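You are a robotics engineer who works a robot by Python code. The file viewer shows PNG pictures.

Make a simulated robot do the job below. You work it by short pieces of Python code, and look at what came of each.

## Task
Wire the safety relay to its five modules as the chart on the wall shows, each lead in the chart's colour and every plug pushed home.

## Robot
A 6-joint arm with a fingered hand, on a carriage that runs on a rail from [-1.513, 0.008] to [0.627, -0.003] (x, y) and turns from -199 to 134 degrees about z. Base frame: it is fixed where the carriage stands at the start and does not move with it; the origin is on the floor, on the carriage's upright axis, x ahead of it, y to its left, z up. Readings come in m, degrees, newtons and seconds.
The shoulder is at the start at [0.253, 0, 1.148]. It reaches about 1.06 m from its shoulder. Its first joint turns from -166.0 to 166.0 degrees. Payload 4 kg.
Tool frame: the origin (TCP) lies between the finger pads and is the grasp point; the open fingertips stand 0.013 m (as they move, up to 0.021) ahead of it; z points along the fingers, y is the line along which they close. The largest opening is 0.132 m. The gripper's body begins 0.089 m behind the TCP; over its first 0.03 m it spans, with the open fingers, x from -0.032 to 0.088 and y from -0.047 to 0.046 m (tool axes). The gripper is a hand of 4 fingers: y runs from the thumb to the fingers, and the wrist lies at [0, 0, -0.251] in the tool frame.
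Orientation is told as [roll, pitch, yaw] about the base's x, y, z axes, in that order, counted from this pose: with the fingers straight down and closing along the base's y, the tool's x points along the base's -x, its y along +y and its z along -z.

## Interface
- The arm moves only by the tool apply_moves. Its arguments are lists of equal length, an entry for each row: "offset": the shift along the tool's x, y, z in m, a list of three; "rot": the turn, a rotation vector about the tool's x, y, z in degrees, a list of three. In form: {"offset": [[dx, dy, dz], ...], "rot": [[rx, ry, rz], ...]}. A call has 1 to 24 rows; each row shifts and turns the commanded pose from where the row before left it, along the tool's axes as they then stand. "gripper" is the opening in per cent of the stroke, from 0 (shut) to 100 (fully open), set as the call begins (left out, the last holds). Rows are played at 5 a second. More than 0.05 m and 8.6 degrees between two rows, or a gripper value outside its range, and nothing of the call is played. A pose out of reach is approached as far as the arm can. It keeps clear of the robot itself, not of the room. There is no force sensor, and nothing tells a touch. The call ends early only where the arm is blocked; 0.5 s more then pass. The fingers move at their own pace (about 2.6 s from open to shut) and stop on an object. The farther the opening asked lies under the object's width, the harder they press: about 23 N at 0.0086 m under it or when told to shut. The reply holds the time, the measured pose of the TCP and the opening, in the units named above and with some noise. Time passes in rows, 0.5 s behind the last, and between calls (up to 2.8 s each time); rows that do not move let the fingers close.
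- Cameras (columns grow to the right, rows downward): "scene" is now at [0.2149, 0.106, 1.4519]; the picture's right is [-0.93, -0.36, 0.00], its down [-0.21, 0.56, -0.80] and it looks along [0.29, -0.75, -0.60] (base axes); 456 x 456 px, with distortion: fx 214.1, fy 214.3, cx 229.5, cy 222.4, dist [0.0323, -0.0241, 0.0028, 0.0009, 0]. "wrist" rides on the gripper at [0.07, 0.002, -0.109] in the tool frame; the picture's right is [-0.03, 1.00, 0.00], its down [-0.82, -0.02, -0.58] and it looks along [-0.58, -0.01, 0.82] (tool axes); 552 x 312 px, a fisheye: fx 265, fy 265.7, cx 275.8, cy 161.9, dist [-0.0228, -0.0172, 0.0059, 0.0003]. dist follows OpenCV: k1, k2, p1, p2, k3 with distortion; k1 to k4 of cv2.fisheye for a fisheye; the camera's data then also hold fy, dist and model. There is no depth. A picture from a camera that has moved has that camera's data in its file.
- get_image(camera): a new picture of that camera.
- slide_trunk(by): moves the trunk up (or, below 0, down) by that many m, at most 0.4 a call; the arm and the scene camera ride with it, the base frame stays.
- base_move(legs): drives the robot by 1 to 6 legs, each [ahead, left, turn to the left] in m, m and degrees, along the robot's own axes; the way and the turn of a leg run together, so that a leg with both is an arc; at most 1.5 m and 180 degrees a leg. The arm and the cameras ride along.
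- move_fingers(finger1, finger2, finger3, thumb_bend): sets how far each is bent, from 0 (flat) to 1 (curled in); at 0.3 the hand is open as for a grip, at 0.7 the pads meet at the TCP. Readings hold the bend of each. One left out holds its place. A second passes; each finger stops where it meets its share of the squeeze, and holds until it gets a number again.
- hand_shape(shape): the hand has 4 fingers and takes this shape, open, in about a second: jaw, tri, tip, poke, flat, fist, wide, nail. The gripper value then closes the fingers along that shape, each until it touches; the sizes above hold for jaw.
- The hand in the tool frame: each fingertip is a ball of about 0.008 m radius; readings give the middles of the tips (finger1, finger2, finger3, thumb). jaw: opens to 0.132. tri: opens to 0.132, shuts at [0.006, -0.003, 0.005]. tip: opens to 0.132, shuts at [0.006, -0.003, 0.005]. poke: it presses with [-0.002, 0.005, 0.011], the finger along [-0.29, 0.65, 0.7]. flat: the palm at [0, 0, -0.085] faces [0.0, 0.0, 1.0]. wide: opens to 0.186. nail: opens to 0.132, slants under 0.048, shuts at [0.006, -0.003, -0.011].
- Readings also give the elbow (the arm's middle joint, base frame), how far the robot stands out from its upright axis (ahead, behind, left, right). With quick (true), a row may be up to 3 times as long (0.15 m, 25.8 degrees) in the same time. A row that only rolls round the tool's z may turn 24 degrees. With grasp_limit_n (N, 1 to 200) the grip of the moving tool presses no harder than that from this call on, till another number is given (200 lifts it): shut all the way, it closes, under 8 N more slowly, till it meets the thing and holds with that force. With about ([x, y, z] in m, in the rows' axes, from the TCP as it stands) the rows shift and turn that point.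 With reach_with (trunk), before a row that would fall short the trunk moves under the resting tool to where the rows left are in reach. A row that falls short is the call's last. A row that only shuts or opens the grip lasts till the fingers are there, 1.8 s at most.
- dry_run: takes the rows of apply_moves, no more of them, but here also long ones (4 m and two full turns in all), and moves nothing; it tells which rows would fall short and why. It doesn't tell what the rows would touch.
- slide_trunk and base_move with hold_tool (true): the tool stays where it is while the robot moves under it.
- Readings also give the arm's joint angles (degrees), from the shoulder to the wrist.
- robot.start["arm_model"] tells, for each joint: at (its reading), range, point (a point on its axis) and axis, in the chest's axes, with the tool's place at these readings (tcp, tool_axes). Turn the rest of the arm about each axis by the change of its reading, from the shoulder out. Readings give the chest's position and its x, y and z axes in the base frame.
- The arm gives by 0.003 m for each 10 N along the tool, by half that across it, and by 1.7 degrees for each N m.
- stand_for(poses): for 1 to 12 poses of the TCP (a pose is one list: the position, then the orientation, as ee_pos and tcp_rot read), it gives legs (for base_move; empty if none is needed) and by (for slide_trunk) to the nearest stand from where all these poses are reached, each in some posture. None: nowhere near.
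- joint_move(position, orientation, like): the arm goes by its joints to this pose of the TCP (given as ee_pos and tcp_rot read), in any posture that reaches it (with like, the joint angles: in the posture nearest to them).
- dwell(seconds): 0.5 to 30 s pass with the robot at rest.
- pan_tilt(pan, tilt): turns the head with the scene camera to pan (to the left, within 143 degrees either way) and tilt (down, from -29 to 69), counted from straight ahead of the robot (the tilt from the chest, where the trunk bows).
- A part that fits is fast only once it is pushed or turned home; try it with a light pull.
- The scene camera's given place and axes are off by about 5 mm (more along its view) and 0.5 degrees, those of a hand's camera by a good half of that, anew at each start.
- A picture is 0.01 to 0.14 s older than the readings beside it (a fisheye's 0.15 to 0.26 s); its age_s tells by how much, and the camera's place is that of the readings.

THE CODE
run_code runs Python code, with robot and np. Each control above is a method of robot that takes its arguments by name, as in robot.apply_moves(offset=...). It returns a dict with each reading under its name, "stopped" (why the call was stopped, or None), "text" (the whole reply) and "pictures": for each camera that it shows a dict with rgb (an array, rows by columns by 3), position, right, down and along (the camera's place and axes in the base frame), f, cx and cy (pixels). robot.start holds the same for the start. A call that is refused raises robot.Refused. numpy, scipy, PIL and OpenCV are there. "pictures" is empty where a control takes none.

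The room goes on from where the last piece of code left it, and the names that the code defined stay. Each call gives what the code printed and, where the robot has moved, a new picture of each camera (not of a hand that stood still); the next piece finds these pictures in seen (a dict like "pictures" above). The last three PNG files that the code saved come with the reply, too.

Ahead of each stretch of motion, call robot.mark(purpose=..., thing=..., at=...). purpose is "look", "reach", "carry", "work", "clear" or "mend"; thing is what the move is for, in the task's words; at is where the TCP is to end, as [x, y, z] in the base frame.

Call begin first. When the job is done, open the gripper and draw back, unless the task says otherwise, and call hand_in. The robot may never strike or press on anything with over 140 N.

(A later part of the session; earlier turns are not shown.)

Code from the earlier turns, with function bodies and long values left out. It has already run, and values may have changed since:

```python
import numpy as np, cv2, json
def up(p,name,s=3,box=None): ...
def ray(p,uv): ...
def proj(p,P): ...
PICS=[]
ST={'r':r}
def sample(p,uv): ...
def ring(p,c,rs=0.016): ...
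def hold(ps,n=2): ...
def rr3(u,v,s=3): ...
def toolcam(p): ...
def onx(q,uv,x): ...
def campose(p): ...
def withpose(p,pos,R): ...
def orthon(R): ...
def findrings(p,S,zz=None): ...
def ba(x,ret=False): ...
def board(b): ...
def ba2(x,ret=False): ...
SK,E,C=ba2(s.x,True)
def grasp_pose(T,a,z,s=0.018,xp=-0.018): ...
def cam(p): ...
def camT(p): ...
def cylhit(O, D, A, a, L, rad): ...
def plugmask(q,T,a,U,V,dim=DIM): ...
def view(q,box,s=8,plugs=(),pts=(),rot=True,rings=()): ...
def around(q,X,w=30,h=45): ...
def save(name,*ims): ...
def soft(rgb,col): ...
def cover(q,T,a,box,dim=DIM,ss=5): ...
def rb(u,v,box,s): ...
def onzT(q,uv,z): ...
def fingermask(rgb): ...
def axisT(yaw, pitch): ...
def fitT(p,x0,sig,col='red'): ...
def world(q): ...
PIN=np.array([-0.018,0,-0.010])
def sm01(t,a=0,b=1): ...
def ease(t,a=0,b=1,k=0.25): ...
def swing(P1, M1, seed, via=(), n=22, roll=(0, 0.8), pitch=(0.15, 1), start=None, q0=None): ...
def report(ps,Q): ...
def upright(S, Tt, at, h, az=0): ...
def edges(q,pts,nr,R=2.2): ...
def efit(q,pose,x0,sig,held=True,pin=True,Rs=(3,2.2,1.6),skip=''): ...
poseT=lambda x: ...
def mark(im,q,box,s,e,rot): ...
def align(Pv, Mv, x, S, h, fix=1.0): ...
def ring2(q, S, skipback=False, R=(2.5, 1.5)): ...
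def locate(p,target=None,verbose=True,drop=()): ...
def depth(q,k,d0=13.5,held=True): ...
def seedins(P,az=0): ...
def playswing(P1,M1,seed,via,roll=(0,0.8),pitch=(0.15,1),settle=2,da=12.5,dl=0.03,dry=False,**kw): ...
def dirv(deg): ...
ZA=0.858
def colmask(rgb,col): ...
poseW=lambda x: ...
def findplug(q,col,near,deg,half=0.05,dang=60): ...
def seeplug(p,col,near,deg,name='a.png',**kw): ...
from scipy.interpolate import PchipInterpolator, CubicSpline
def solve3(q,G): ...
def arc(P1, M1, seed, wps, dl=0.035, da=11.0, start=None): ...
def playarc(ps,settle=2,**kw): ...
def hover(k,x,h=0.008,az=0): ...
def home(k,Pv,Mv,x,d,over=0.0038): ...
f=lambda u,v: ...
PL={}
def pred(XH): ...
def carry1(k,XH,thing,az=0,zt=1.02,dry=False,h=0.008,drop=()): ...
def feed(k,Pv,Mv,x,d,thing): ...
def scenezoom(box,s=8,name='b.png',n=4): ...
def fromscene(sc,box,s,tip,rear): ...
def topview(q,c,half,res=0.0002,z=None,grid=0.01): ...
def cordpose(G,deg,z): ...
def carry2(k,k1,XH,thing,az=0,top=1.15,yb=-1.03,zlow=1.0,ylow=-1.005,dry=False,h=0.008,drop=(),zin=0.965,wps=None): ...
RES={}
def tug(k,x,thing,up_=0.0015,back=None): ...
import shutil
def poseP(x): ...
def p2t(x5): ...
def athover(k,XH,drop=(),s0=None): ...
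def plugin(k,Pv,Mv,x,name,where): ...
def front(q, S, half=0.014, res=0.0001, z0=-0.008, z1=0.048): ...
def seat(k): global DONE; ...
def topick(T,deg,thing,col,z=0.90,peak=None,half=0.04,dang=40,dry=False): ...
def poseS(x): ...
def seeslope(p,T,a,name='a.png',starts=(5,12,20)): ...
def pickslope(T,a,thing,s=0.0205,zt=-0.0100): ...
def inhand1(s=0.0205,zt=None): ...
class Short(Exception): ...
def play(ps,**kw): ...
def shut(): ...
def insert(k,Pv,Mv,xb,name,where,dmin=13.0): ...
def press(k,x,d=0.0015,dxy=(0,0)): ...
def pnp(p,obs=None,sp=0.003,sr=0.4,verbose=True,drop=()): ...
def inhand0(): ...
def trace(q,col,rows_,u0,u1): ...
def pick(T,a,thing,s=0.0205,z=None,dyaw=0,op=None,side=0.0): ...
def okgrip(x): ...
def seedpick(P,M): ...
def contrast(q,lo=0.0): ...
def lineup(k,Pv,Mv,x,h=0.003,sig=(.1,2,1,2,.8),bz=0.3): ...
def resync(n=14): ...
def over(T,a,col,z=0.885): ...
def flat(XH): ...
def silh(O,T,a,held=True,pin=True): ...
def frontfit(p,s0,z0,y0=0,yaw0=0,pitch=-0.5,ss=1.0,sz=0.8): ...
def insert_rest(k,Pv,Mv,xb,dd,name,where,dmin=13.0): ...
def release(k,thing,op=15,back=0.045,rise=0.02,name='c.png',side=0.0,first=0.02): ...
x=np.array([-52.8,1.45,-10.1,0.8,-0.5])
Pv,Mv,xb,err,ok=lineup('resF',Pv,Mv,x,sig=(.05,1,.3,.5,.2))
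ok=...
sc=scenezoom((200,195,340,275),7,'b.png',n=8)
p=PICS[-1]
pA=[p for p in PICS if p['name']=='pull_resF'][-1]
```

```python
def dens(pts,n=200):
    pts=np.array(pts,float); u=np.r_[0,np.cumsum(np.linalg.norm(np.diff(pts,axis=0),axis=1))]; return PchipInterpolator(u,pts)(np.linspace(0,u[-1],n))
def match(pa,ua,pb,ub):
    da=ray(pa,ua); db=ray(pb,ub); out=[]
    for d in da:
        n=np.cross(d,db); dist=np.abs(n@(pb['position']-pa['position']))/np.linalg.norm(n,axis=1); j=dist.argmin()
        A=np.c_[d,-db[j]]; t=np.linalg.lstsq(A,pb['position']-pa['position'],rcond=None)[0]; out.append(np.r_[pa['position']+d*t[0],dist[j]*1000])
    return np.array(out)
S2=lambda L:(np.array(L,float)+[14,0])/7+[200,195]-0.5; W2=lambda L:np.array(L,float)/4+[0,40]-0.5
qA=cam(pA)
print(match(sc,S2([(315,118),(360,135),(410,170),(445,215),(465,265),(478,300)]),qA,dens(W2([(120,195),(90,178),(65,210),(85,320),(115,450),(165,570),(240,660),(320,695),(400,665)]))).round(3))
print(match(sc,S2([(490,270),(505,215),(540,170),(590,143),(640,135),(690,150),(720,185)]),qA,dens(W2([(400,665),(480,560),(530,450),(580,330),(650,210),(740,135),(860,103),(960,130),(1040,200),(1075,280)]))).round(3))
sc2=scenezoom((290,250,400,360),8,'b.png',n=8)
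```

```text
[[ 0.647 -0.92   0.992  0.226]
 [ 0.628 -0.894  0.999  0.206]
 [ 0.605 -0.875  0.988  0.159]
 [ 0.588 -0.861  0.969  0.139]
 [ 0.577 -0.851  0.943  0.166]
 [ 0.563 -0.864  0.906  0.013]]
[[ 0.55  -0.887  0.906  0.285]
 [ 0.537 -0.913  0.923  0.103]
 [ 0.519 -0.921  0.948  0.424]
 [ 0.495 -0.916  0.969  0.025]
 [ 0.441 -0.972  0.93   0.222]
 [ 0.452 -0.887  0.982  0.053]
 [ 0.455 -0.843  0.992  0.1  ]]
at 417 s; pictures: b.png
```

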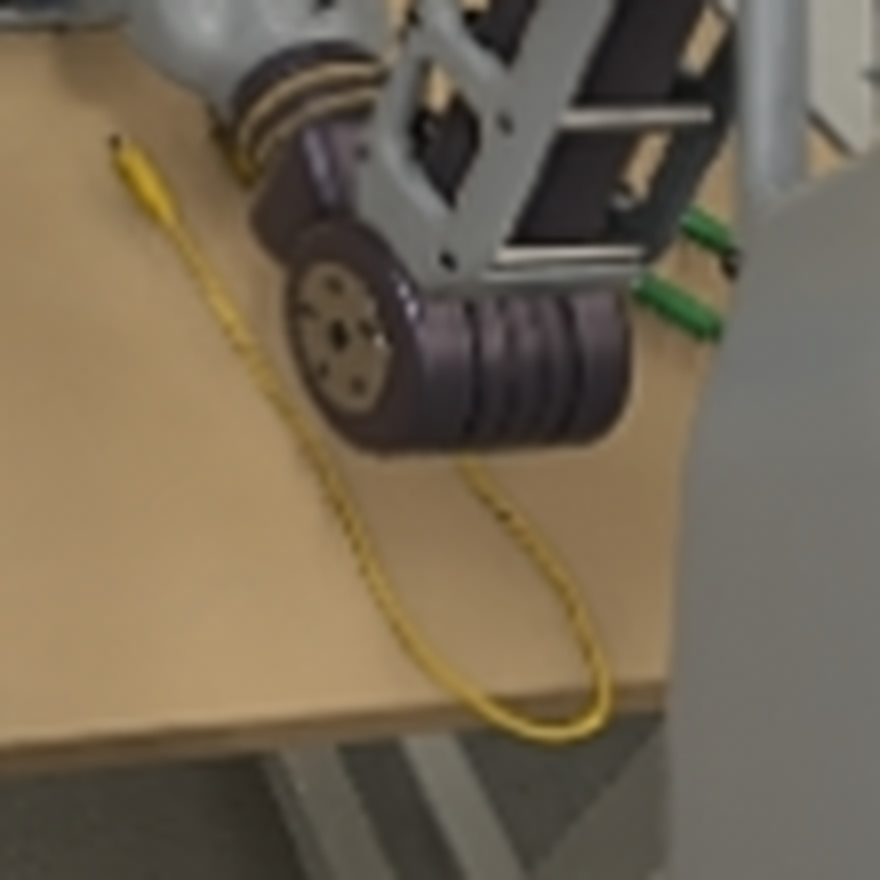

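```python
T,deg=fromscene(sc2,(290,250),8,(113,135),(175,228)); print(PL['y2L'])
thing="the yellow lead from SENSE to STOP OUTPUT"
topick(PL['y2L'][0],-88,thing,'yellow',z=0.895,dry=True)
T,a=topick(PL['y2L'][0],-88,thing,'yellow',z=0.895,half=0.02,dang=20)
```

```text
[ 0.4563 -0.7546  0.858 ] -81.9207360547794 0.051691502377770815
(array([ 0.4536, -0.7563,  0.858 ]), np.float64(-88.3418320561528))
[ 0.433 -0.82   0.945] wrist z 0.969 [ 25.  57. 132. -26. -97.  86.] 0.003 2.1
[ 0.434 -0.813  0.954] wrist z 0.999 [ 25.  52. 135. -24. -89.  84.] 0.009 6.3
[ 0.435 -0.803  0.967] wrist z 1.045 [ 24.  44. 138. -22. -78.  79.] 0.015 10.5
[ 0.437 -0.79   0.981] wrist z 1.091 [ 22.  37. 140. -20. -63.  71.] 0.015 12.7
[ 0.438 -0.78   0.985] wrist z 1.122 [ 20.  32. 140. -17. -51.  62.] 0.01 12.7
[ 0.44  -0.772  0.984] wrist z 1.142 [ 19.  29. 139. -15. -41.  52.] 0.01 12.7
[ 0.441 -0.766  0.982] wrist z 1.156 [ 17.  27. 138. -13. -31.  40.] 0.01 12.7
[ 0.443 -0.76   0.979] wrist z 1.166 [ 16.  26. 136. -11. -23.  29.] 0.01 12.7
[ 0.444 -0.755  0.976] wrist z 1.174 [ 15.  25. 135. -10. -16.  17.] 0.011 12.7
[ 0.446 -0.751  0.972] wrist z 1.179 [ 14.  25. 133.  -9.  -9.   4.] 0.011 12.7
[ 0.447 -0.746  0.967] wrist z 1.183 [ 14.  26. 131.  -7.  -3.  -8.] 0.011 12.7
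[ 0.448 -0.742  0.963] wrist z 1.184 [ 14.  26. 130.  -6.   3. -21.] 0.01 12.7
[ 0.449 -0.739  0.958] wrist z 1.184 [ 14.  27. 128.  -5.   8. -34.] 0.01 12.7
[ 0.45  -0.735  0.952] wrist z 1.183 [ 14.  28. 127.  -4.  12. -48.] 0.01 12.7
[ 0.451 -0.731  0.943] wrist z 1.178 [ 15.  29. 125.  -3.  16. -61.] 0.011 12.7
[ 0.451 -0.728  0.934] wrist z 1.171 [ 15.  30. 124.  -2.  19. -75.] 0.011 12.7
[ 0.452 -0.725  0.923] wrist z 1.162 [ 16.  32. 122.  -1.  22. -89.] 0.012 12.7
[ 0.452 -0.723  0.913] wrist z 1.153 [  16.   34.  121.   -0.   24. -100.] 0.01 10.6
[ 0.452 -0.722  0.907] wrist z 1.148 [  17.   35.  120.   -0.   24. -107.] 0.006 6.3
[ 0.452 -0.722  0.905] wrist z 1.146 [  17.   35.  120.   -0.   25. -109.] 0.002 2.1
t 421.7 pos [ 0.4523 -0.7028  0.8962] err mm [0.6 1.  1.2] deg [0.2  0.01 0.2 ] w 0.0191 q [16.7, 35.0, 0.0, 120.5, -0.2, 24.6, -109.2] stopped None
yellow plug [ 458.8 -753.5  -81.2] score 326 in tool [-51.    4.5  38. ]
at 422 s; pictures: scene, wrist, a.png
```

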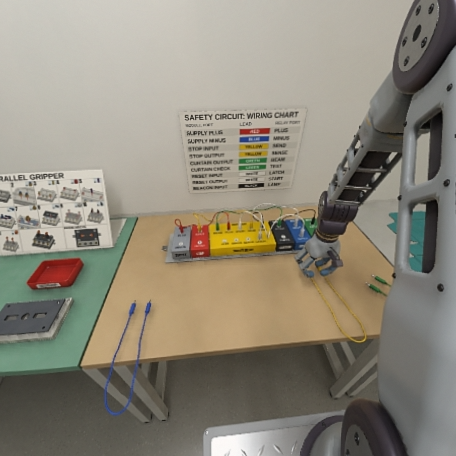

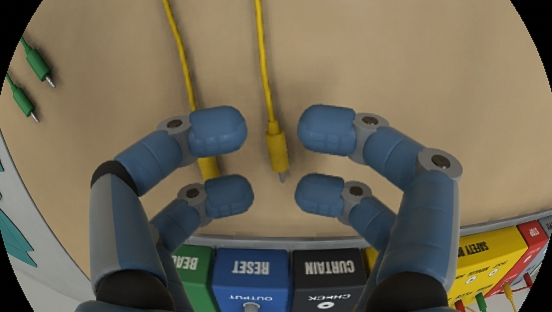

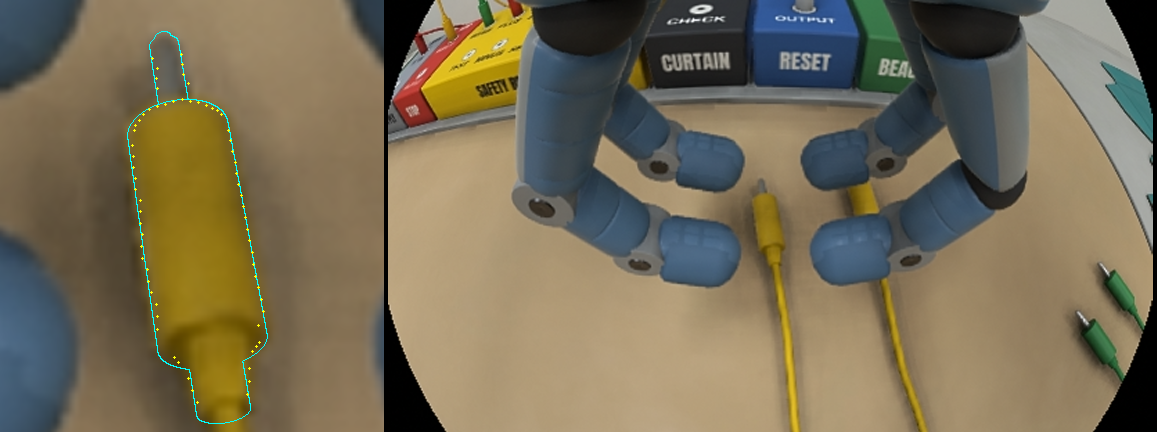

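```python
def grip(T,a,thing,**kw):
    XH=pick(T,a,thing,**kw); good=okgrip(XH); p=PICS[-1]; z0=-(ZA-p['P'][2])*1000-0.4
    XH,e=frontfit(p,34.7,min(z0,-8.5),0,1,ss=2,sz=0.4); qT=camT(p); box=(250,160,300,250)
    save('c.png',mark(view(qT,box,6,[poseT(XH)],rot=False),qT,box,6,e,False)); print('grip ok',good); return XH,good
XH,good=grip(T,a,thing,op=13,side=0.001)
carry1('rF3',XH,thing,az=-12,zt=1.04,dry=True)
```

```text
t 423.4 pos [ 0.4519 -0.7006  0.8491] err mm [0.9 1.4 0.5] deg [ 0.2   0.03 -0.06] w 0.0178 q [16.9, 40.7, 0.0, 120.2, -0.2, 19.2, -115.8] stopped None
[[0.0176, 0.0164, -0.0111], [-0.0182, 0.0172, -0.0113], [-0.0186, -0.016, -0.012], [0.0189, -0.016, -0.0113]]
t 425.0 pos [ 0.4519 -0.7005  0.8492] err mm [0.9 1.5 0.6] deg [ 0.2   0.03 -0.26] w 0.0001 q [16.9, 40.7, 0.0, 120.2, -0.2, 19.2, -115.8] stopped None
[[0.0179, 0.0052, -0.0099], [-0.0178, 0.0114, -0.0111], [-0.0177, -0.0116, -0.0107], [0.0194, -0.0081, -0.0088]]
in hand [-53.14   0.27  -8.07  -0.31  -0.24] at pinch [35.14  0.45 -7.92] score 29.1
in hand [-51.7    0.57  -9.38   0.82  -0.49] at pinch [33.71  0.08 -9.09]
grip ok True
[ 0.454 -0.72   0.865] wrist z 1.106 [  17.   40.  120.   -0.   20. -116.] 0.006 0.0
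[ 0.454 -0.72   0.884] wrist z 1.125 [  17.   38.  120.   -0.   22. -116.] 0.019 0.1
[ 0.455 -0.721  0.916] wrist z 1.157 [  17.   33.  121.    0.   24. -114.] 0.032 2.4
[ 0.462 -0.726  0.948] wrist z 1.188 [  15.   29.  122.    0.   26. -102.] 0.033 10.7
[ 0.469 -0.732  0.967] wrist z 1.207 [ 14.  27. 122.   1.  27. -90.] 0.023 11.4
[ 0.476 -0.737  0.982] wrist z 1.220 [ 13.  25. 122.   1.  28. -77.] 0.019 11.4
[ 0.483 -0.743  0.994] wrist z 1.231 [ 11.  24. 121.   1.  28. -65.] 0.017 11.4
[ 0.49  -0.749  1.003] wrist z 1.240 [ 10.  23. 121.   2.  29. -53.] 0.016 11.4
[ 0.498 -0.755  1.011] wrist z 1.248 [  9.  23. 120.   2.  29. -41.] 0.015 11.4
[ 0.505 -0.761  1.017] wrist z 1.254 [  8.  23. 119.   3.  29. -29.] 0.015 11.5
[ 0.513 -0.767  1.022] wrist z 1.258 [  7.  23. 118.   3.  29. -17.] 0.014 11.6
[ 0.521 -0.773  1.026] wrist z 1.261 [  6.  22. 118.   4.  27.  -5.] 0.013 11.7
[ 0.529 -0.779  1.029] wrist z 1.262 [  5.  22. 118.   5.  24.   6.] 0.013 11.8
[ 0.536 -0.785  1.032] wrist z 1.262 [  5.  21. 119.   6.  20.  18.] 0.012 11.9
[ 0.544 -0.791  1.034] wrist z 1.260 [  4.  21. 121.   7.  16.  29.] 0.012 12.0
[ 0.552 -0.798  1.036] wrist z 1.257 [  3.  20. 122.   8.  10.  40.] 0.011 12.1
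[ 0.561 -0.805  1.038] wrist z 1.251 [  2.  20. 124.  10.   4.  50.] 0.011 12.2
[ 0.57  -0.812  1.039] wrist z 1.241 [  1.  20. 126.  11.  -4.  61.] 0.012 12.2
[ 0.583 -0.822  1.04 ] wrist z 1.226 [ -1.  21. 129.  13. -14.  70.] 0.014 12.2
[ 0.6   -0.834  1.035] wrist z 1.194 [ -5.  24. 132.  16. -29.  79.] 0.018 12.2
[ 0.62  -0.845  1.019] wrist z 1.142 [ -9.  30. 134.  19. -49.  86.] 0.023 12.2
[ 0.635 -0.856  0.996] wrist z 1.074 [-13.  41. 134.  23. -70.  90.] 0.026 12.1
[ 0.64  -0.863  0.971] wrist z 1.009 [-15.  51. 130.  25. -86.  92.] 0.024 10.1
[ 0.64  -0.866  0.95 ] wrist z 0.971 [-15.  56. 128.  27. -93.  92.] 0.02 4.2
[ 0.64  -0.867  0.943] wrist z 0.959 [-15.  58. 127.  27. -95.  92.] 0.007 1.3
at 425 s; pictures: scene, wrist, a.png, c.png
```

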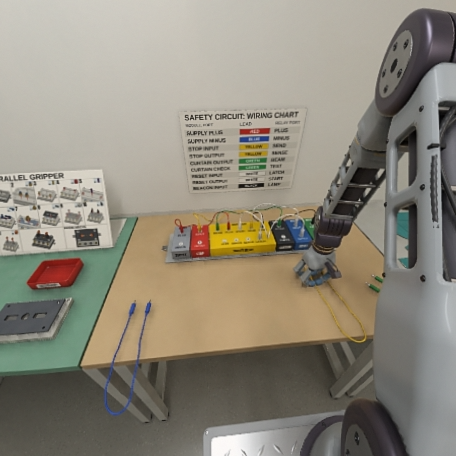

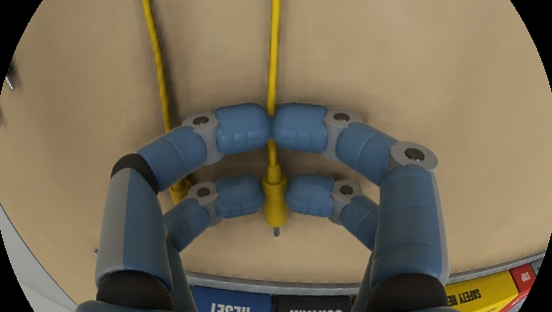

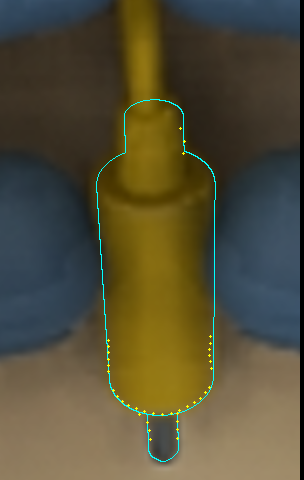

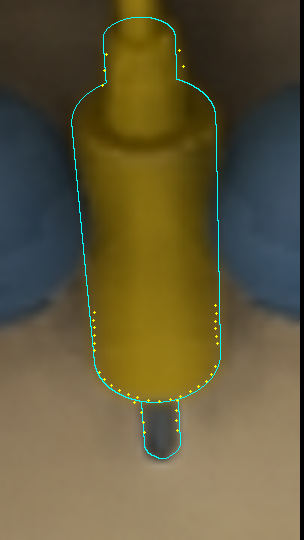

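```python
XH=np.array([-52.4,0.5,-8.8,0.5,-0.5])
Pv,Mv,x=carry1('rF3',XH,"the yellow lead's plug, to the relay's SENSE",az=-12,zt=1.04)
shutil.copy('a.png','b.png')
p=PICS[-1]; qT=camT(p); box=(250,160,300,250); xg=np.array([-52.4,0.3,-9.3,0.3,-0.5])
save('a.png',view(qT,box,7,[poseT(xg)],rot=False),view(contrast(qT),box,7,[poseT(xg)],rot=False),view(contrast(qT),box,7,rot=False))
```

```text
t 428.6 pos [ 0.553  -0.7968  1.0266] err mm [ 0.6 -0.6  1.7] deg [ 0.07 -0.24  0.13] w 0.0001 q [4.6, 21.0, 0.0, 119.6, 6.5, 20.4, 16.8] stopped None
t 431.4 pos [ 0.6385 -0.8758  0.961 ] err mm [ 0.4  0.1 -0.9] deg [0.03 0.28 0.3 ] w 0.0001 q [-15.2, 58.1, 0.0, 127.3, 26.5, -95.3, 91.5] stopped None
[[0.0184, 0.0057, -0.0095], [-0.0176, 0.0098, -0.0119], [-0.0184, -0.0099, -0.0115], [0.0194, -0.0059, -0.01]]
rings ['stopF', 'rF2', 'rF3'] worst px 0.0
in hand [-52.36  -0.07  -7.49  -0.54   2.3 ] at pinch [34.39  0.25 -8.87] score 23.1
tip - socket mm [-1.37 -0.03  9.2 ] lean [-1.1 -2.8]
at 431 s; pictures: scene, wrist, b.png, a.png
```

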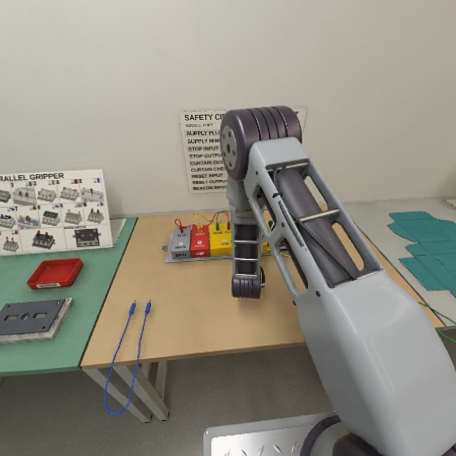

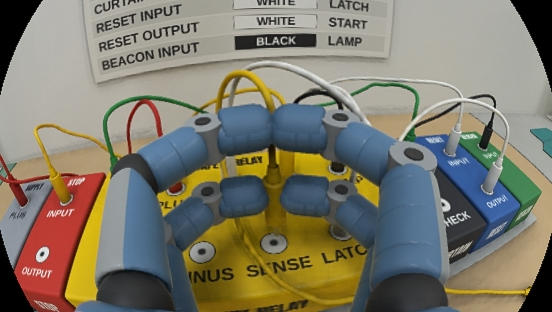

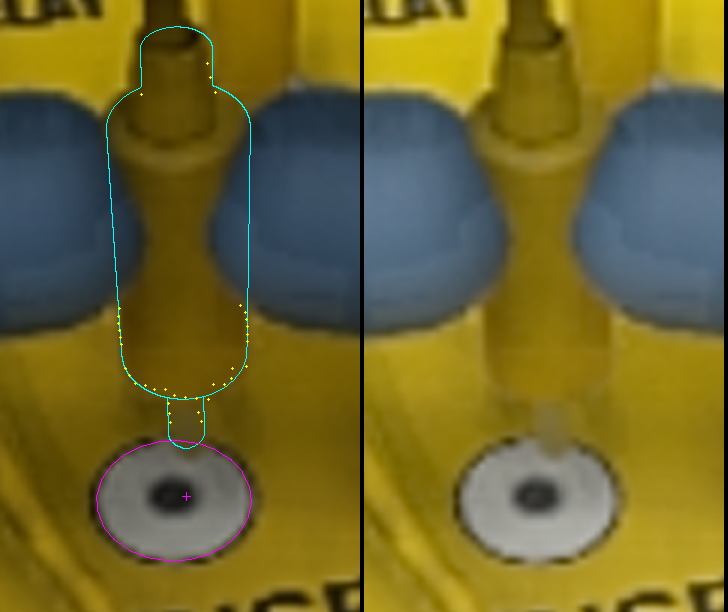

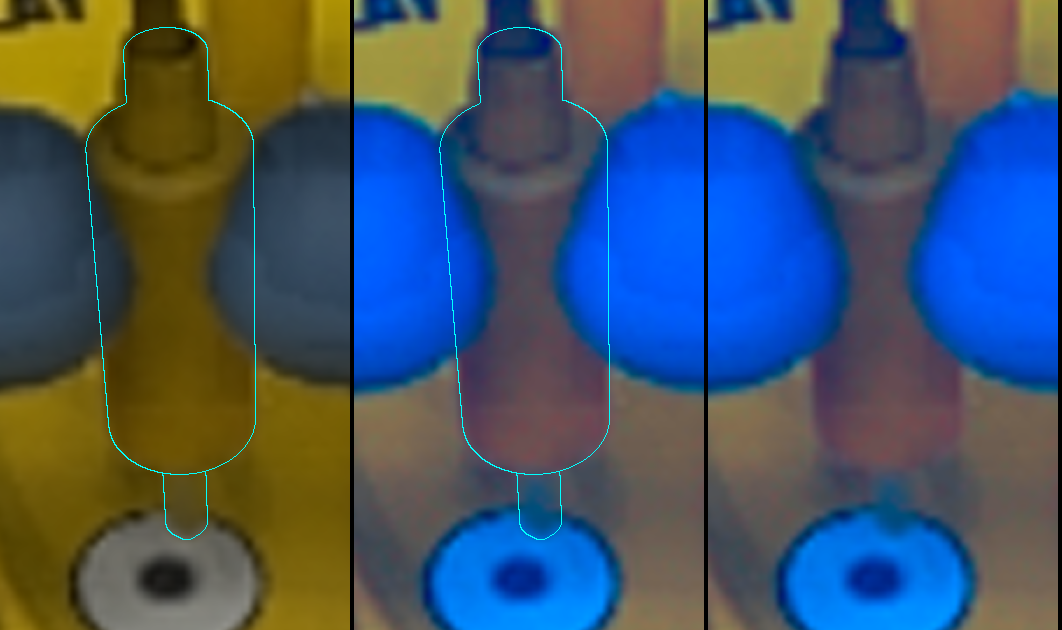

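```python
x=np.array([-52.3,0.15,-9.3,0.2,-0.5])
robot.mark(purpose="carry",thing="the yellow lead's plug, to the relay's SENSE",at=(ST['P']-[0,0,0.006]).tolist())
Pv,Mv,xb,err,ok=lineup('rF3',Pv,Mv,x,sig=(.05,.2,.15,.2,.1))
if ok and np.linalg.norm(err[:2])<0.002: ok=insert('rF3',Pv,Mv,xb,'yellow',"the relay's SENSE"); print(ok)
```

```text
tip - socket mm [-1.27  1.49  9.26] lean deg [-1.2  0.1]
t 432.5 pos [ 0.6381 -0.8755  0.9557] err mm [-0.1  1.8  0. ] deg [0.03 0.1  0.  ] w 0.0001 q [-15.3, 58.9, 0.0, 126.6, 26.8, -95.2, 92.8] stopped None
rings ['stopF', 'rF2', 'rF3', 'curF'] worst px 0.1
in hand [-52.29   0.26  -8.93   0.18  -0.51]
tip - socket mm [-0.16 -0.5   2.97]
tip - socket mm [-0.16 -0.5   2.97] lean deg [ 0.1 -0. ]
t 434.2 pos [ 0.6403 -0.8763  0.9472] err mm [1.9 0.5 1.5] deg [0.11 0.15 0.  ] w 0.0001 q [-15.4, 60.2, 0.0, 125.9, 27.0, -95.8, 93.1] stopped None
[[0.0184, 0.0057, -0.0095], [-0.0176, 0.0098, -0.0119], [-0.0184, -0.0099, -0.0115], [0.0194, -0.0059, -0.01]]
rings ['stopF', 'rF3', 'curF'] worst px 0.1
in hand [-52.39   0.15  -8.63  -0.17  -0.63]
tip - socket mm [ 0.48 -0.56 -6.07] lean [0.4 0.2] | unslipped [ 0.44 -0.24 -5.98]
depth 5.51 hand z 0.9478
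t 436.1 pos [ 0.6389 -0.8764  0.9384] err mm [0.8 0.2 6. ] deg [-0.03 -0.    0.1 ] w 0.0001 q [-15.4, 61.6, 0.0, 125.1, 27.0, -96.3, 93.5] stopped None
[[0.0184, 0.0057, -0.0095], [-0.0176, 0.0098, -0.0119], [-0.0184, -0.0099, -0.0115], [0.0194, -0.0059, -0.01]]
rings ['stopF', 'rF3', 'curF'] worst px 0.1
in hand [-52.15   0.83  -8.3    1.42  -0.9 ]
tip - socket mm [ -0.37  -0.55 -14.35] lean [-0.9  0.6] | unslipped [  0.32  -0.05 -14.49]
depth 13.49 hand z 0.9393
t 436.7 pos [ 0.6389 -0.876   0.9389] err mm [0.8 0.6 0.8] deg [0.25 0.01 0.01] w 0.0001 q [-15.4, 61.3, 0.0, 125.4, 27.0, -96.1, 93.4] stopped None
t 438.3 pos [ 0.639  -0.875   0.9396] err mm [ 0.9  1.6 -0.3] deg [0.23 0.16 0.  ] w 0.0001 q [-15.4, 61.3, 0.0, 125.5, 27.0, -96.3, 93.4] stopped None
[[0.0169, 0.0052, -0.0097], [-0.0181, 0.0116, -0.0105], [-0.0179, -0.0102, -0.0108], [0.0193, -0.007, -0.0096]]
rings ['stopF', 'rF3', 'curF'] worst px 0.1
after pull: depth 13.43 hand z 0.9405
RESULT rF3 13.49 13.43
True
at 438 s; pictures: scene, wrist, c.png, a.png, b.png
```

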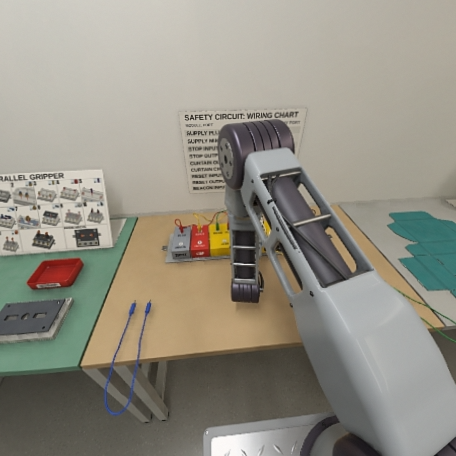

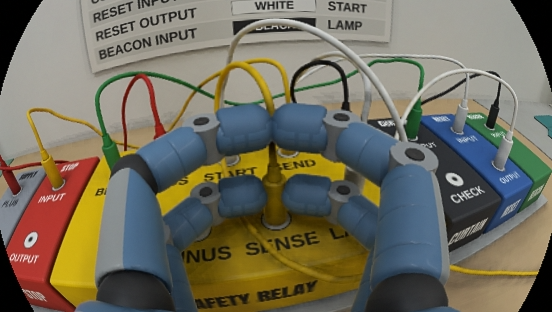

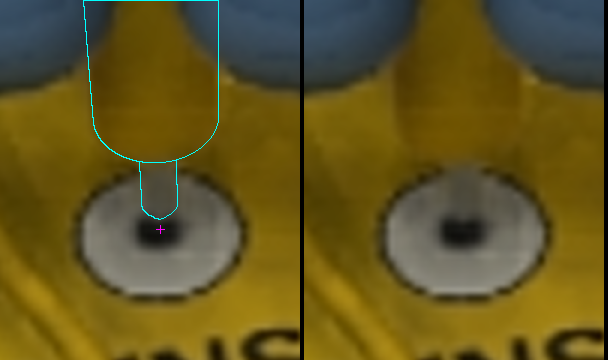

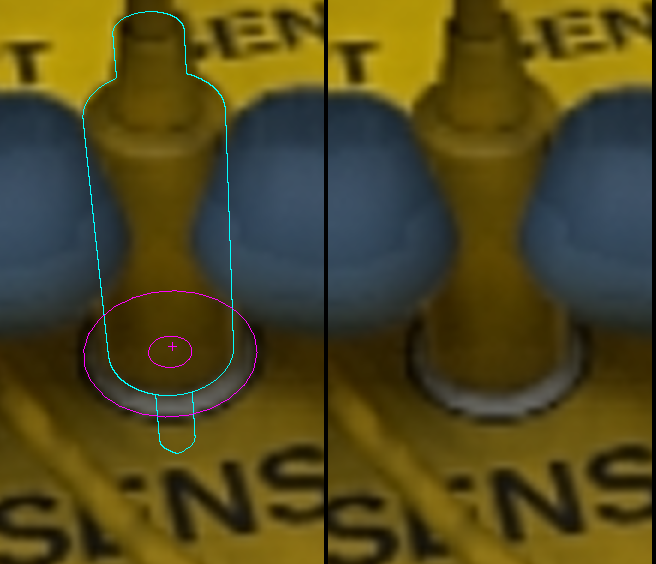

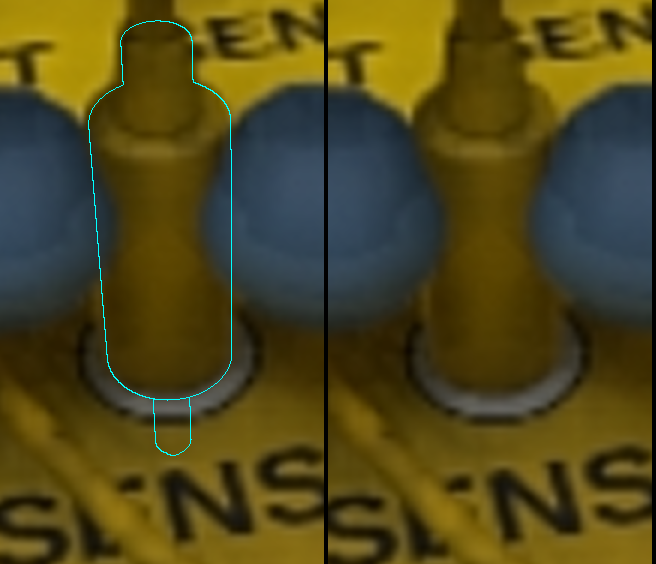

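```python
print(RES)
release('rF3',"the yellow plug in the relay's SENSE",op=13)
sc=scenezoom((230,215,350,315),8,'b.png',n=6)
p=PICS[-1]; save('a.png',topview(cam(p),(0.47,-0.77),(0.12,0.08),res=0.0003))
```

```text
{'rB1': (np.float64(13.75), np.float64(13.61)), 'stopB': (np.float64(14.29), np.float64(13.81)), 'rB4': (np.float64(13.6), np.float64(13.3)), 'resB': (np.float64(14.09), np.float64(14.04)), 'rF4': (np.float64(14.19), np.float64(14.18)), 'rB3': (np.float64(13.98), np.float64(13.77)), 'resF': (np.float64(14.03), np.float64(14.06)), 'rF3': (np.float64(13.49), np.float64(13.43))}
t 441.1 pos [ 0.6476 -0.8314  0.9591] err mm [ 0.2  1.2 -0.8] deg [0.04 0.08 0.2 ] w 0.017 q [-18.7, 58.5, 0.0, 133.0, 30.6, -100.3, 96.2] stopped None
rF3 by foot [13.28 -0.03 -0.45] by shoulder [11.81  0.19  0.02] elev 41.2
at 441 s; pictures: scene, wrist, c.png, b.png, a.png
```

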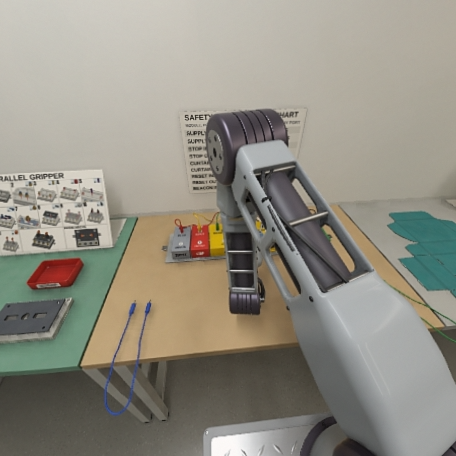

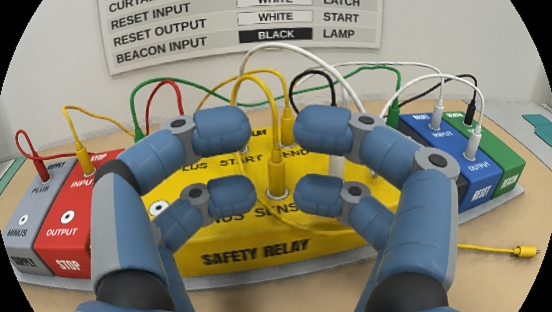

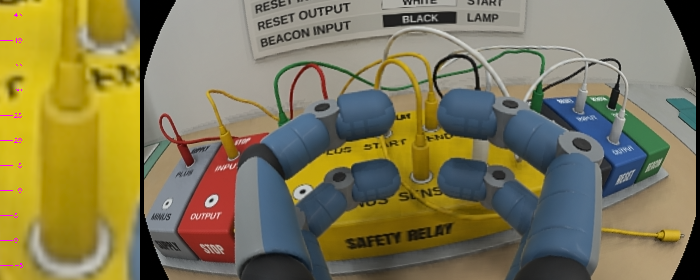

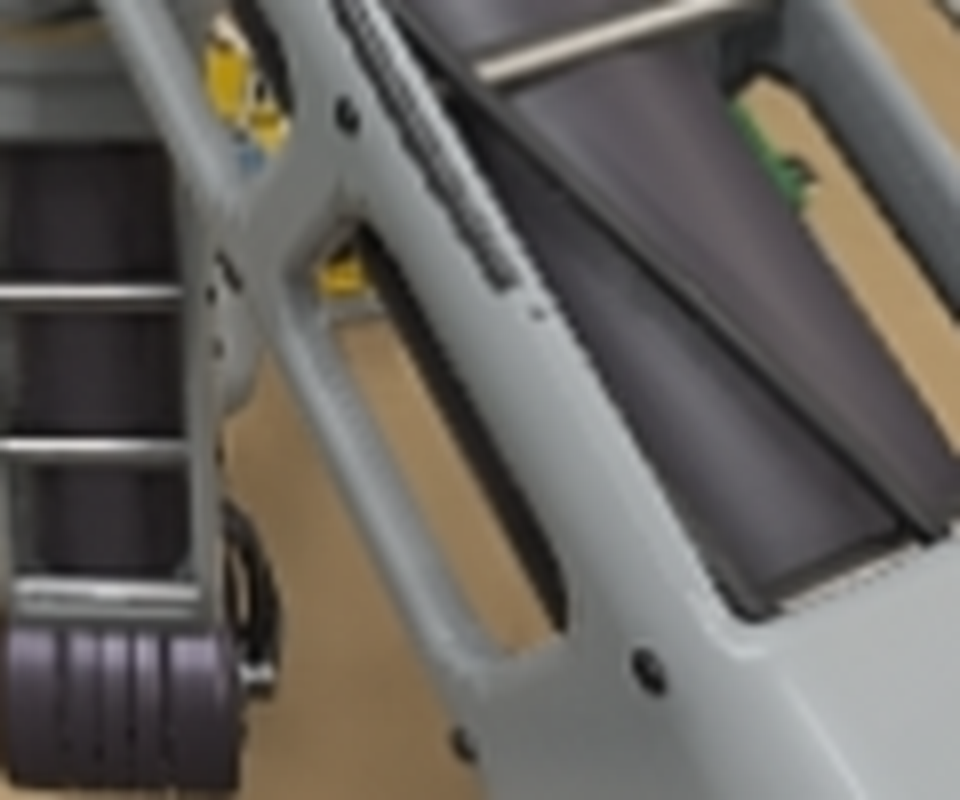

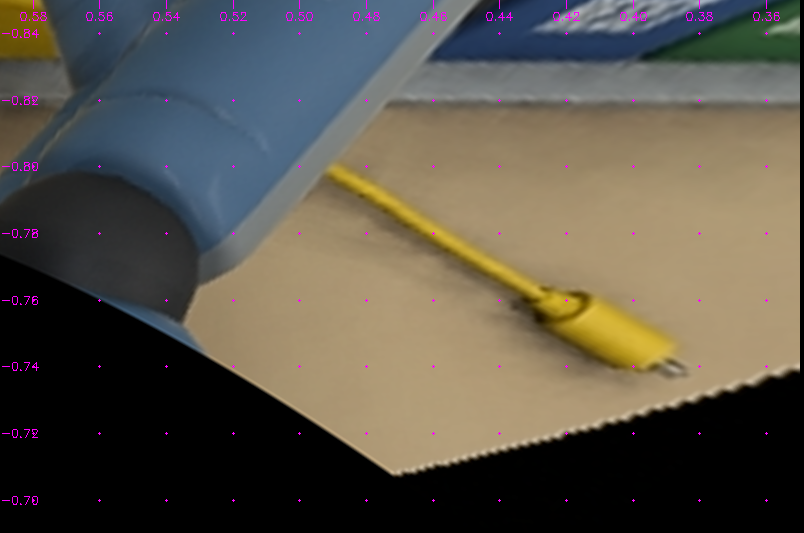

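```python
thing="the yellow lead's second plug"; Tg=np.array([0.386,-0.739,ZA])
topick(Tg,153,thing,'yellow',z=0.895,dry=True,peak=1.0)
T,a=topick(Tg,153,thing,'yellow',z=0.895,half=0.02,dang=20,peak=1.0)
```

```text
[ 0.647 -0.821  0.946] wrist z 0.970 [-18.  57. 134.  30. -98.  96.] 0.005 1.8
[ 0.64  -0.813  0.959] wrist z 1.006 [-17.  51. 138.  29. -90.  95.] 0.016 5.6
[ 0.623 -0.799  0.982] wrist z 1.067 [-14.  40. 142.  26. -76.  92.] 0.029 9.4
[ 0.597 -0.785  0.999] wrist z 1.128 [ -9.  30. 143.  21. -55.  87.] 0.033 11.5
[ 0.566 -0.778  0.998] wrist z 1.163 [ -2.  25. 140.  17. -37.  80.] 0.03 11.8
[ 0.534 -0.774  0.992] wrist z 1.185 [  3.  23. 136.  14. -20.  71.] 0.032 12.2
[ 0.502 -0.771  0.984] wrist z 1.198 [  8.  24. 130.  11.  -6.  61.] 0.031 12.8
[ 0.474 -0.768  0.974] wrist z 1.202 [ 12.  26. 124.   8.   7.  51.] 0.029 13.4
[ 0.451 -0.765  0.962] wrist z 1.198 [ 14.  29. 119.   5.  17.  40.] 0.025 13.9
[ 0.435 -0.761  0.944] wrist z 1.183 [ 16.  33. 114.   3.  24.  28.] 0.026 14.1
[ 0.424 -0.757  0.923] wrist z 1.164 [ 16.  37. 111.   1.  28.  18.] 0.024 11.9
[ 0.419 -0.755  0.909] wrist z 1.151 [ 17.  39. 110.   0.  30.  12.] 0.015 7.2
[ 0.417 -0.755  0.905] wrist z 1.146 [ 17.  40. 109.   0.  31.  10.] 0.005 2.4
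t 444.4 pos [ 0.4321 -0.7638  0.8941] err mm [-0.7 -1.  -0.9] deg [-0.05 -0.09  0.1 ] w 0.017 q [16.9, 39.9, 0.0, 108.9, 0.2, 31.2, 9.3] stopped None
yellow plug [ 381.6 -739.   150.9] score 329 in tool [-56.3   0.7  36. ]
at 444 s; pictures: scene, wrist, a.png
```

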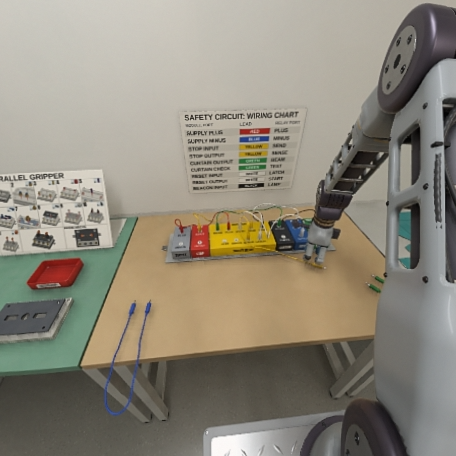

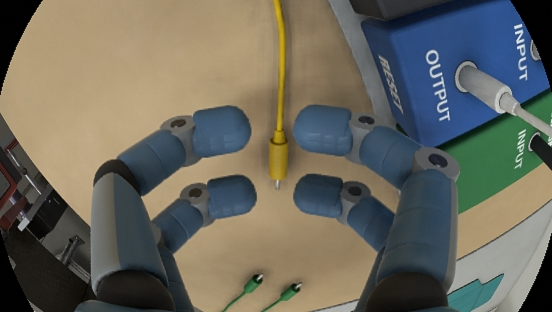

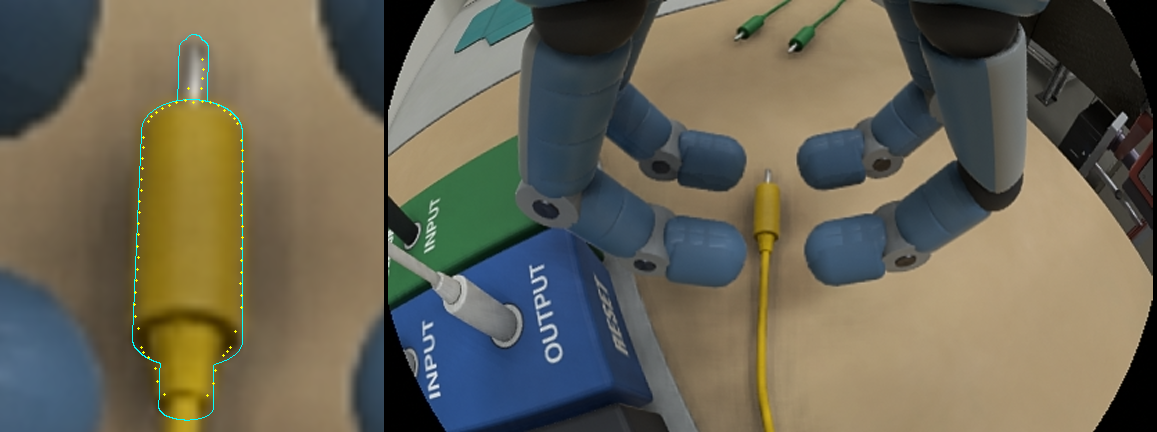

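```python
XH,good=grip(T,a,thing)
G0=ST['P']+ST['M']@PIN
WP=[(G0+[0,0,0.035],0,0),([0.49,-0.80,1.08],3,0.4),([0.63,-0.93,1.18],22,0.95),([0.735,-1.04,1.09],52,1),([0.79,-0.975,1.05],74,1),([0.82,-0.88,1.0],88,1)]
carry2('stopF','rF3',XH,thing,az=0,wps=WP,dry=True)
```

```text
t 446.2 pos [ 0.4267 -0.7625  0.8496] err mm [-1.4  1.1  1. ] deg [0.   0.   0.19] w 0.017 q [17.5, 45.1, 0.0, 108.3, 0.3, 26.6, 10.7] stopped None
[[0.0184, 0.0152, -0.0111], [-0.0176, 0.0167, -0.0115], [-0.0177, -0.0168, -0.0106], [0.0191, -0.0173, -0.0108]]
t 447.9 pos [ 0.4268 -0.7624  0.8493] err mm [-1.3  1.2  0.7] deg [0.   0.   0.19] w 0.0001 q [17.4, 45.2, 0.0, 108.3, 0.3, 26.6, 10.7] stopped None
[[0.0187, 0.0072, -0.0098], [-0.0181, 0.0112, -0.0118], [-0.0175, -0.0112, -0.0107], [0.0195, -0.0064, -0.0086]]
in hand [-53.37   1.28  -8.91   2.1   -0.13] at pinch [35.4  -0.01 -8.83] score 31.0
in hand [-52.94   1.32  -9.39   2.18  -0.5 ] at pinch [34.97 -0.01 -9.09]
grip ok True
rows 25 farthest from first plug 0.265
[ 0.412 -0.755  0.866] wrist z 1.107 [ 17.  44. 108.   0.  27.  11.] 0.007 0.0
[ 0.412 -0.755  0.888] wrist z 1.129 [ 17.  42. 109.   0.  30.  11.] 0.022 0.0
[ 0.415 -0.756  0.923] wrist z 1.164 [ 17.  38. 108.   0.  34.  12.] 0.036 0.8
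[ 0.426 -0.762  0.965] wrist z 1.206 [ 16.  34. 107.   0.  39.  17.] 0.043 3.5
[ 0.442 -0.771  1.004] wrist z 1.245 [ 14.  31. 105.   0.  44.  24.] 0.044 5.3
[ 0.463 -0.783  1.041] wrist z 1.283 [ 12.  29. 102.   1.  49.  32.] 0.044 6.4
[ 0.486 -0.798  1.075] wrist z 1.317 [  9.  27. 100.   1.  51.  41.] 0.044 7.2
[ 0.512 -0.817  1.105] wrist z 1.346 [ 7. 25. 98.  2. 51. 51.] 0.044 8.4
[ 0.538 -0.84   1.13 ] wrist z 1.371 [ 5. 24. 95.  3. 51. 61.] 0.044 9.3
[ 0.565 -0.865  1.152] wrist z 1.390 [ 3. 24. 91.  4. 50. 71.] 0.043 9.2
[ 0.593 -0.893  1.169] wrist z 1.404 [ 1. 25. 88.  5. 49. 79.] 0.043 8.4
[ 0.622 -0.922  1.179] wrist z 1.409 [-1. 27. 84.  7. 48. 85.] 0.042 6.4
[ 0.65  -0.952  1.175] wrist z 1.399 [-3. 30. 81.  9. 44. 87.] 0.041 4.4
[ 0.673 -0.982  1.157] wrist z 1.371 [-5. 32. 81. 11. 36. 88.] 0.041 5.9
[ 0.694 -1.01   1.134] wrist z 1.334 [-6. 35. 83. 14. 25. 89.] 0.04 6.9
[ 0.717 -1.033  1.107] wrist z 1.287 [-8. 37. 86. 16. 11. 90.] 0.04 8.1
[ 0.747 -1.036  1.081] wrist z 1.231 [-12.  39.  93.  20.  -8.  90.] 0.037 10.3
[ 0.771 -1.009  1.066] wrist z 1.187 [-17.  39. 102.  23. -26.  90.] 0.039 8.8
[ 0.788 -0.978  1.052] wrist z 1.147 [-21.  40. 109.  26. -42.  90.] 0.039 7.5
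[ 0.802 -0.946  1.038] wrist z 1.111 [-24.  42. 114.  28. -55.  90.] 0.039 6.2
[ 0.812 -0.911  1.024] wrist z 1.079 [-28.  44. 119.  29. -66.  90.] 0.039 5.3
[ 0.82  -0.881  1.002] wrist z 1.036 [-31.  48. 122.  31. -78.  90.] 0.039 6.1
[ 0.821 -0.871  0.971] wrist z 0.993 [-32.  54. 121.  32. -85.  90.] 0.033 3.8
[ 0.822 -0.869  0.951] wrist z 0.968 [-32.  57. 120.  32. -88.  90.] 0.02 1.6
[ 0.822 -0.868  0.944] wrist z 0.960 [-32.  58. 119.  32. -89.  90.] 0.007 0.5
at 448 s; pictures: scene, wrist, a.png, c.png
```

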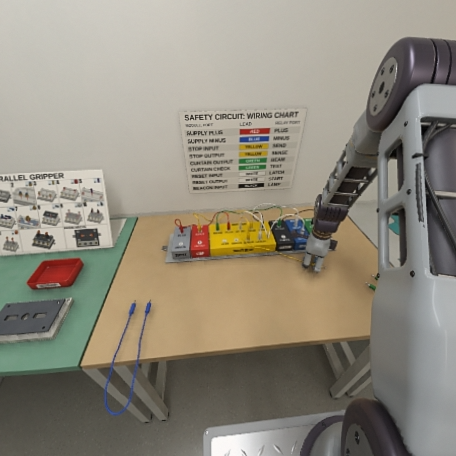

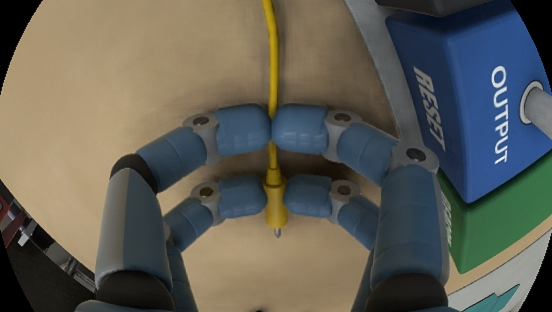

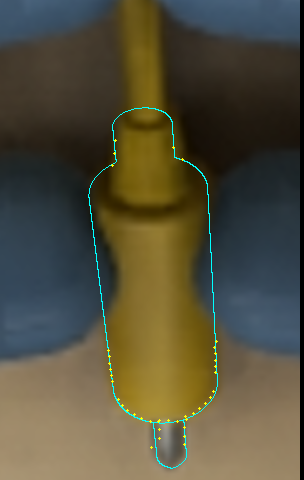

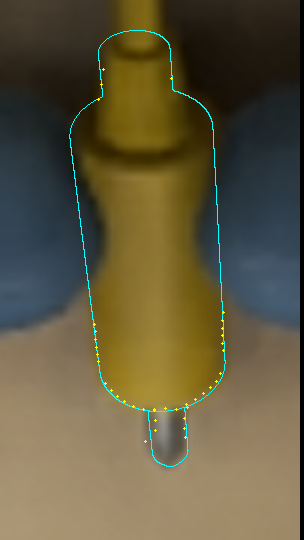

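```python
XH=np.array([-53.1,1.3,-9.3,1.5,-0.5])
Pv,Mv,x=carry2('stopF','rF3',XH,"the yellow lead's second plug, to STOP OUTPUT",az=0,wps=WP)
shutil.copy('a.png','b.png')
p=PICS[-1]; x,e=frontfit(p,35.0,-9.6,0,0); qT=camT(p); box=(250,160,300,250)
save('a.png',mark(view(qT,box,6,[poseT(x)],rot=False),qT,box,6,e,False))
```

```text
rows 25 farthest from first plug 0.265
t 451.8 pos [ 0.6741 -1.0023  1.158 ] err mm [0.7 0.3 0.4] deg [0.18 0.13 0.18] w 0.0001 q [-4.6, 32.3, 0.0, 81.1, 11.4, 36.3, 87.2] stopped None
t 454.7 pos [ 0.822  -0.8777  0.9618] err mm [-0.2  0.2 -0.8] deg [0.15 0.01 0.  ] w 0.0001 q [-32.3, 58.6, 0.0, 119.3, 31.7, -88.7, 89.1] stopped None
[[0.0179, 0.0078, -0.0107], [-0.0182, 0.0107, -0.0115], [-0.0173, -0.0097, -0.0121], [0.0195, -0.0053, -0.0108]]
rings ['stopF', 'rF2'] worst px 0.0
in hand [-53.08   0.79  -7.75   1.09   1.84] at pinch [35.1   0.13 -8.88] score 19.4
tip - socket mm [-1.51 -2.09  8.51] lean [-1.  -2.3]
in hand [-52.59   0.77  -9.46  -0.59  -0.49] at pinch [34.6   1.13 -9.16]
at 455 s; pictures: scene, wrist, b.png, a.png
```

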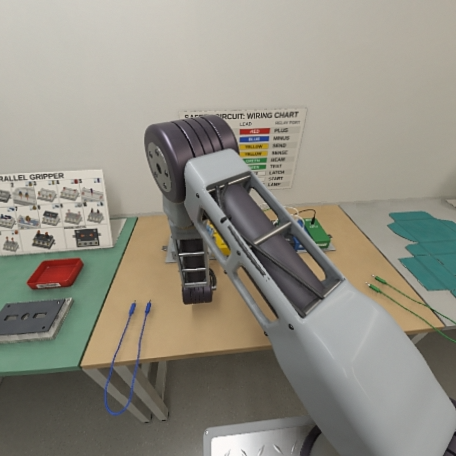

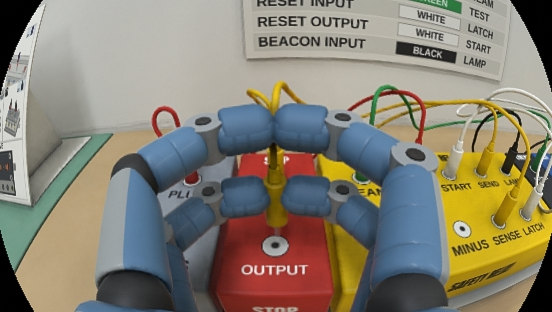

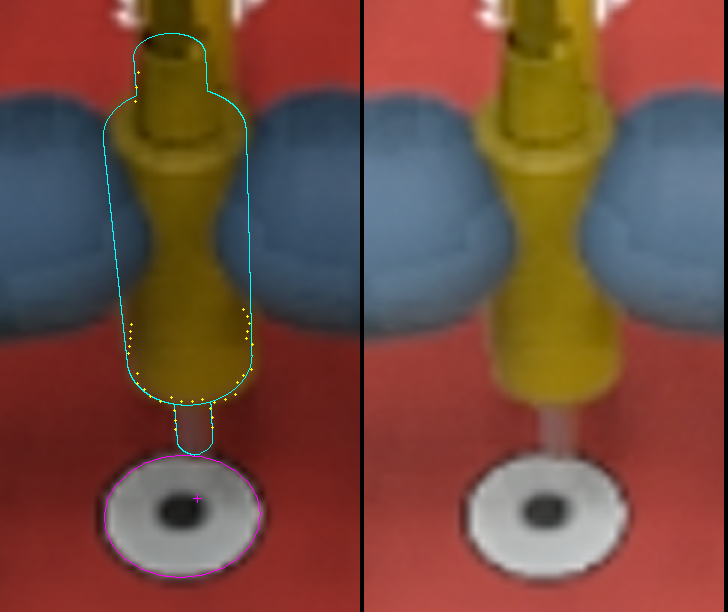

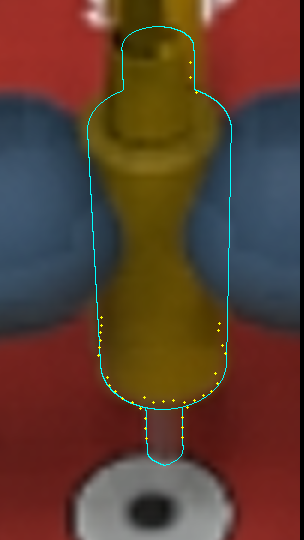

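```python
x=np.array([-52.7,0.8,-9.5,0.3,-0.5])
robot.mark(purpose="carry",thing="the yellow lead's second plug, to STOP OUTPUT",at=(ST['P']-[0,0,0.006]).tolist())
Pv,Mv,xb,err,ok=lineup('stopF',Pv,Mv,x,sig=(.05,.4,.2,.3,.1))
if ok and np.linalg.norm(err[:2])<0.002: ok=insert('stopF',Pv,Mv,xb,'yellow',"STOP OUTPUT"); print(ok)
```

```text
tip - socket mm [-1.52 -0.64  8.88] lean deg [-0.2  0. ]
t 455.9 pos [ 0.823  -0.877   0.9572] err mm [-0.6  0.3  0.4] deg [0.17 0.17 0.3 ] w 0.0001 q [-32.5, 59.3, 0.0, 119.0, 31.9, -89.0, 89.3] stopped None
rings ['stopF', 'rF2'] worst px 0.0
in hand [-52.7    1.07  -9.17   0.21  -0.5 ]
tip - socket mm [-0.57  0.8   3.86]
tip - socket mm [-0.57  0.8   3.86] lean deg [0.  0.1]
t 457.7 pos [ 0.8223 -0.8794  0.9498] err mm [-1.8 -1.3  3.9] deg [0.29 0.18 0.1 ] w 0.0001 q [-32.5, 60.5, 0.0, 118.1, 31.8, -89.1, 89.5] stopped None
[[0.0179, 0.0078, -0.0107], [-0.0182, 0.0107, -0.0115], [-0.0173, -0.0097, -0.0121], [0.0195, -0.0053, -0.0108]]
rings ['stopF', 'rF2'] worst px 0.0
in hand [-52.52   1.8   -9.37   1.68  -0.46]
tip - socket mm [-0.73 -0.65 -4.36] lean [-1.4  0.2] | unslipped [ 0.   -0.85 -4.53]
depth 3.49 hand z 0.9497
t 459.8 pos [ 0.8236 -0.8773  0.9391] err mm [-0.5  0.2  8.1] deg [-0.    0.07  0.2 ] w 0.0001 q [-32.6, 62.0, 0.0, 117.4, 31.9, -90.0, 90.0] stopped None
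[[0.0179, 0.0078, -0.0107], [-0.0182, 0.0107, -0.0115], [-0.0173, -0.0097, -0.0121], [0.0195, -0.0053, -0.0108]]
rings ['stopF', 'rF2'] worst px 0.0
in hand [-52.33   1.44  -8.56   1.27  -0.9 ]
tip - socket mm [  0.08  -0.16 -14.11] lean [-0.9  0.3] | unslipped [  0.45   0.45 -14.48]
depth 13.73 hand z 0.9398
t 460.9 pos [ 0.8232 -0.8762  0.9387] err mm [-0.9  1.3  0.2] deg [0.18 0.15 0.  ] w 0.0001 q [-32.6, 61.7, 0.0, 117.8, 32.0, -89.8, 89.9] stopped None
t 462.3 pos [ 0.8232 -0.8766  0.9395] err mm [-0.9  0.9 -0.8] deg [0.18 0.15 0.  ] w 0.0002 q [-32.6, 61.6, 0.0, 117.8, 31.9, -89.8, 89.9] stopped None
[[0.0185, 0.0067, -0.0098], [-0.0185, 0.0122, -0.0112], [-0.0179, -0.0112, -0.0122], [0.0188, -0.0074, -0.0107]]
rings ['stopF', 'rF2'] worst px 0.0
after pull: depth 13.44 hand z 0.9408
RESULT stopF 13.73 13.44
True
at 462 s; pictures: scene, wrist, c.png, a.png, b.png
```

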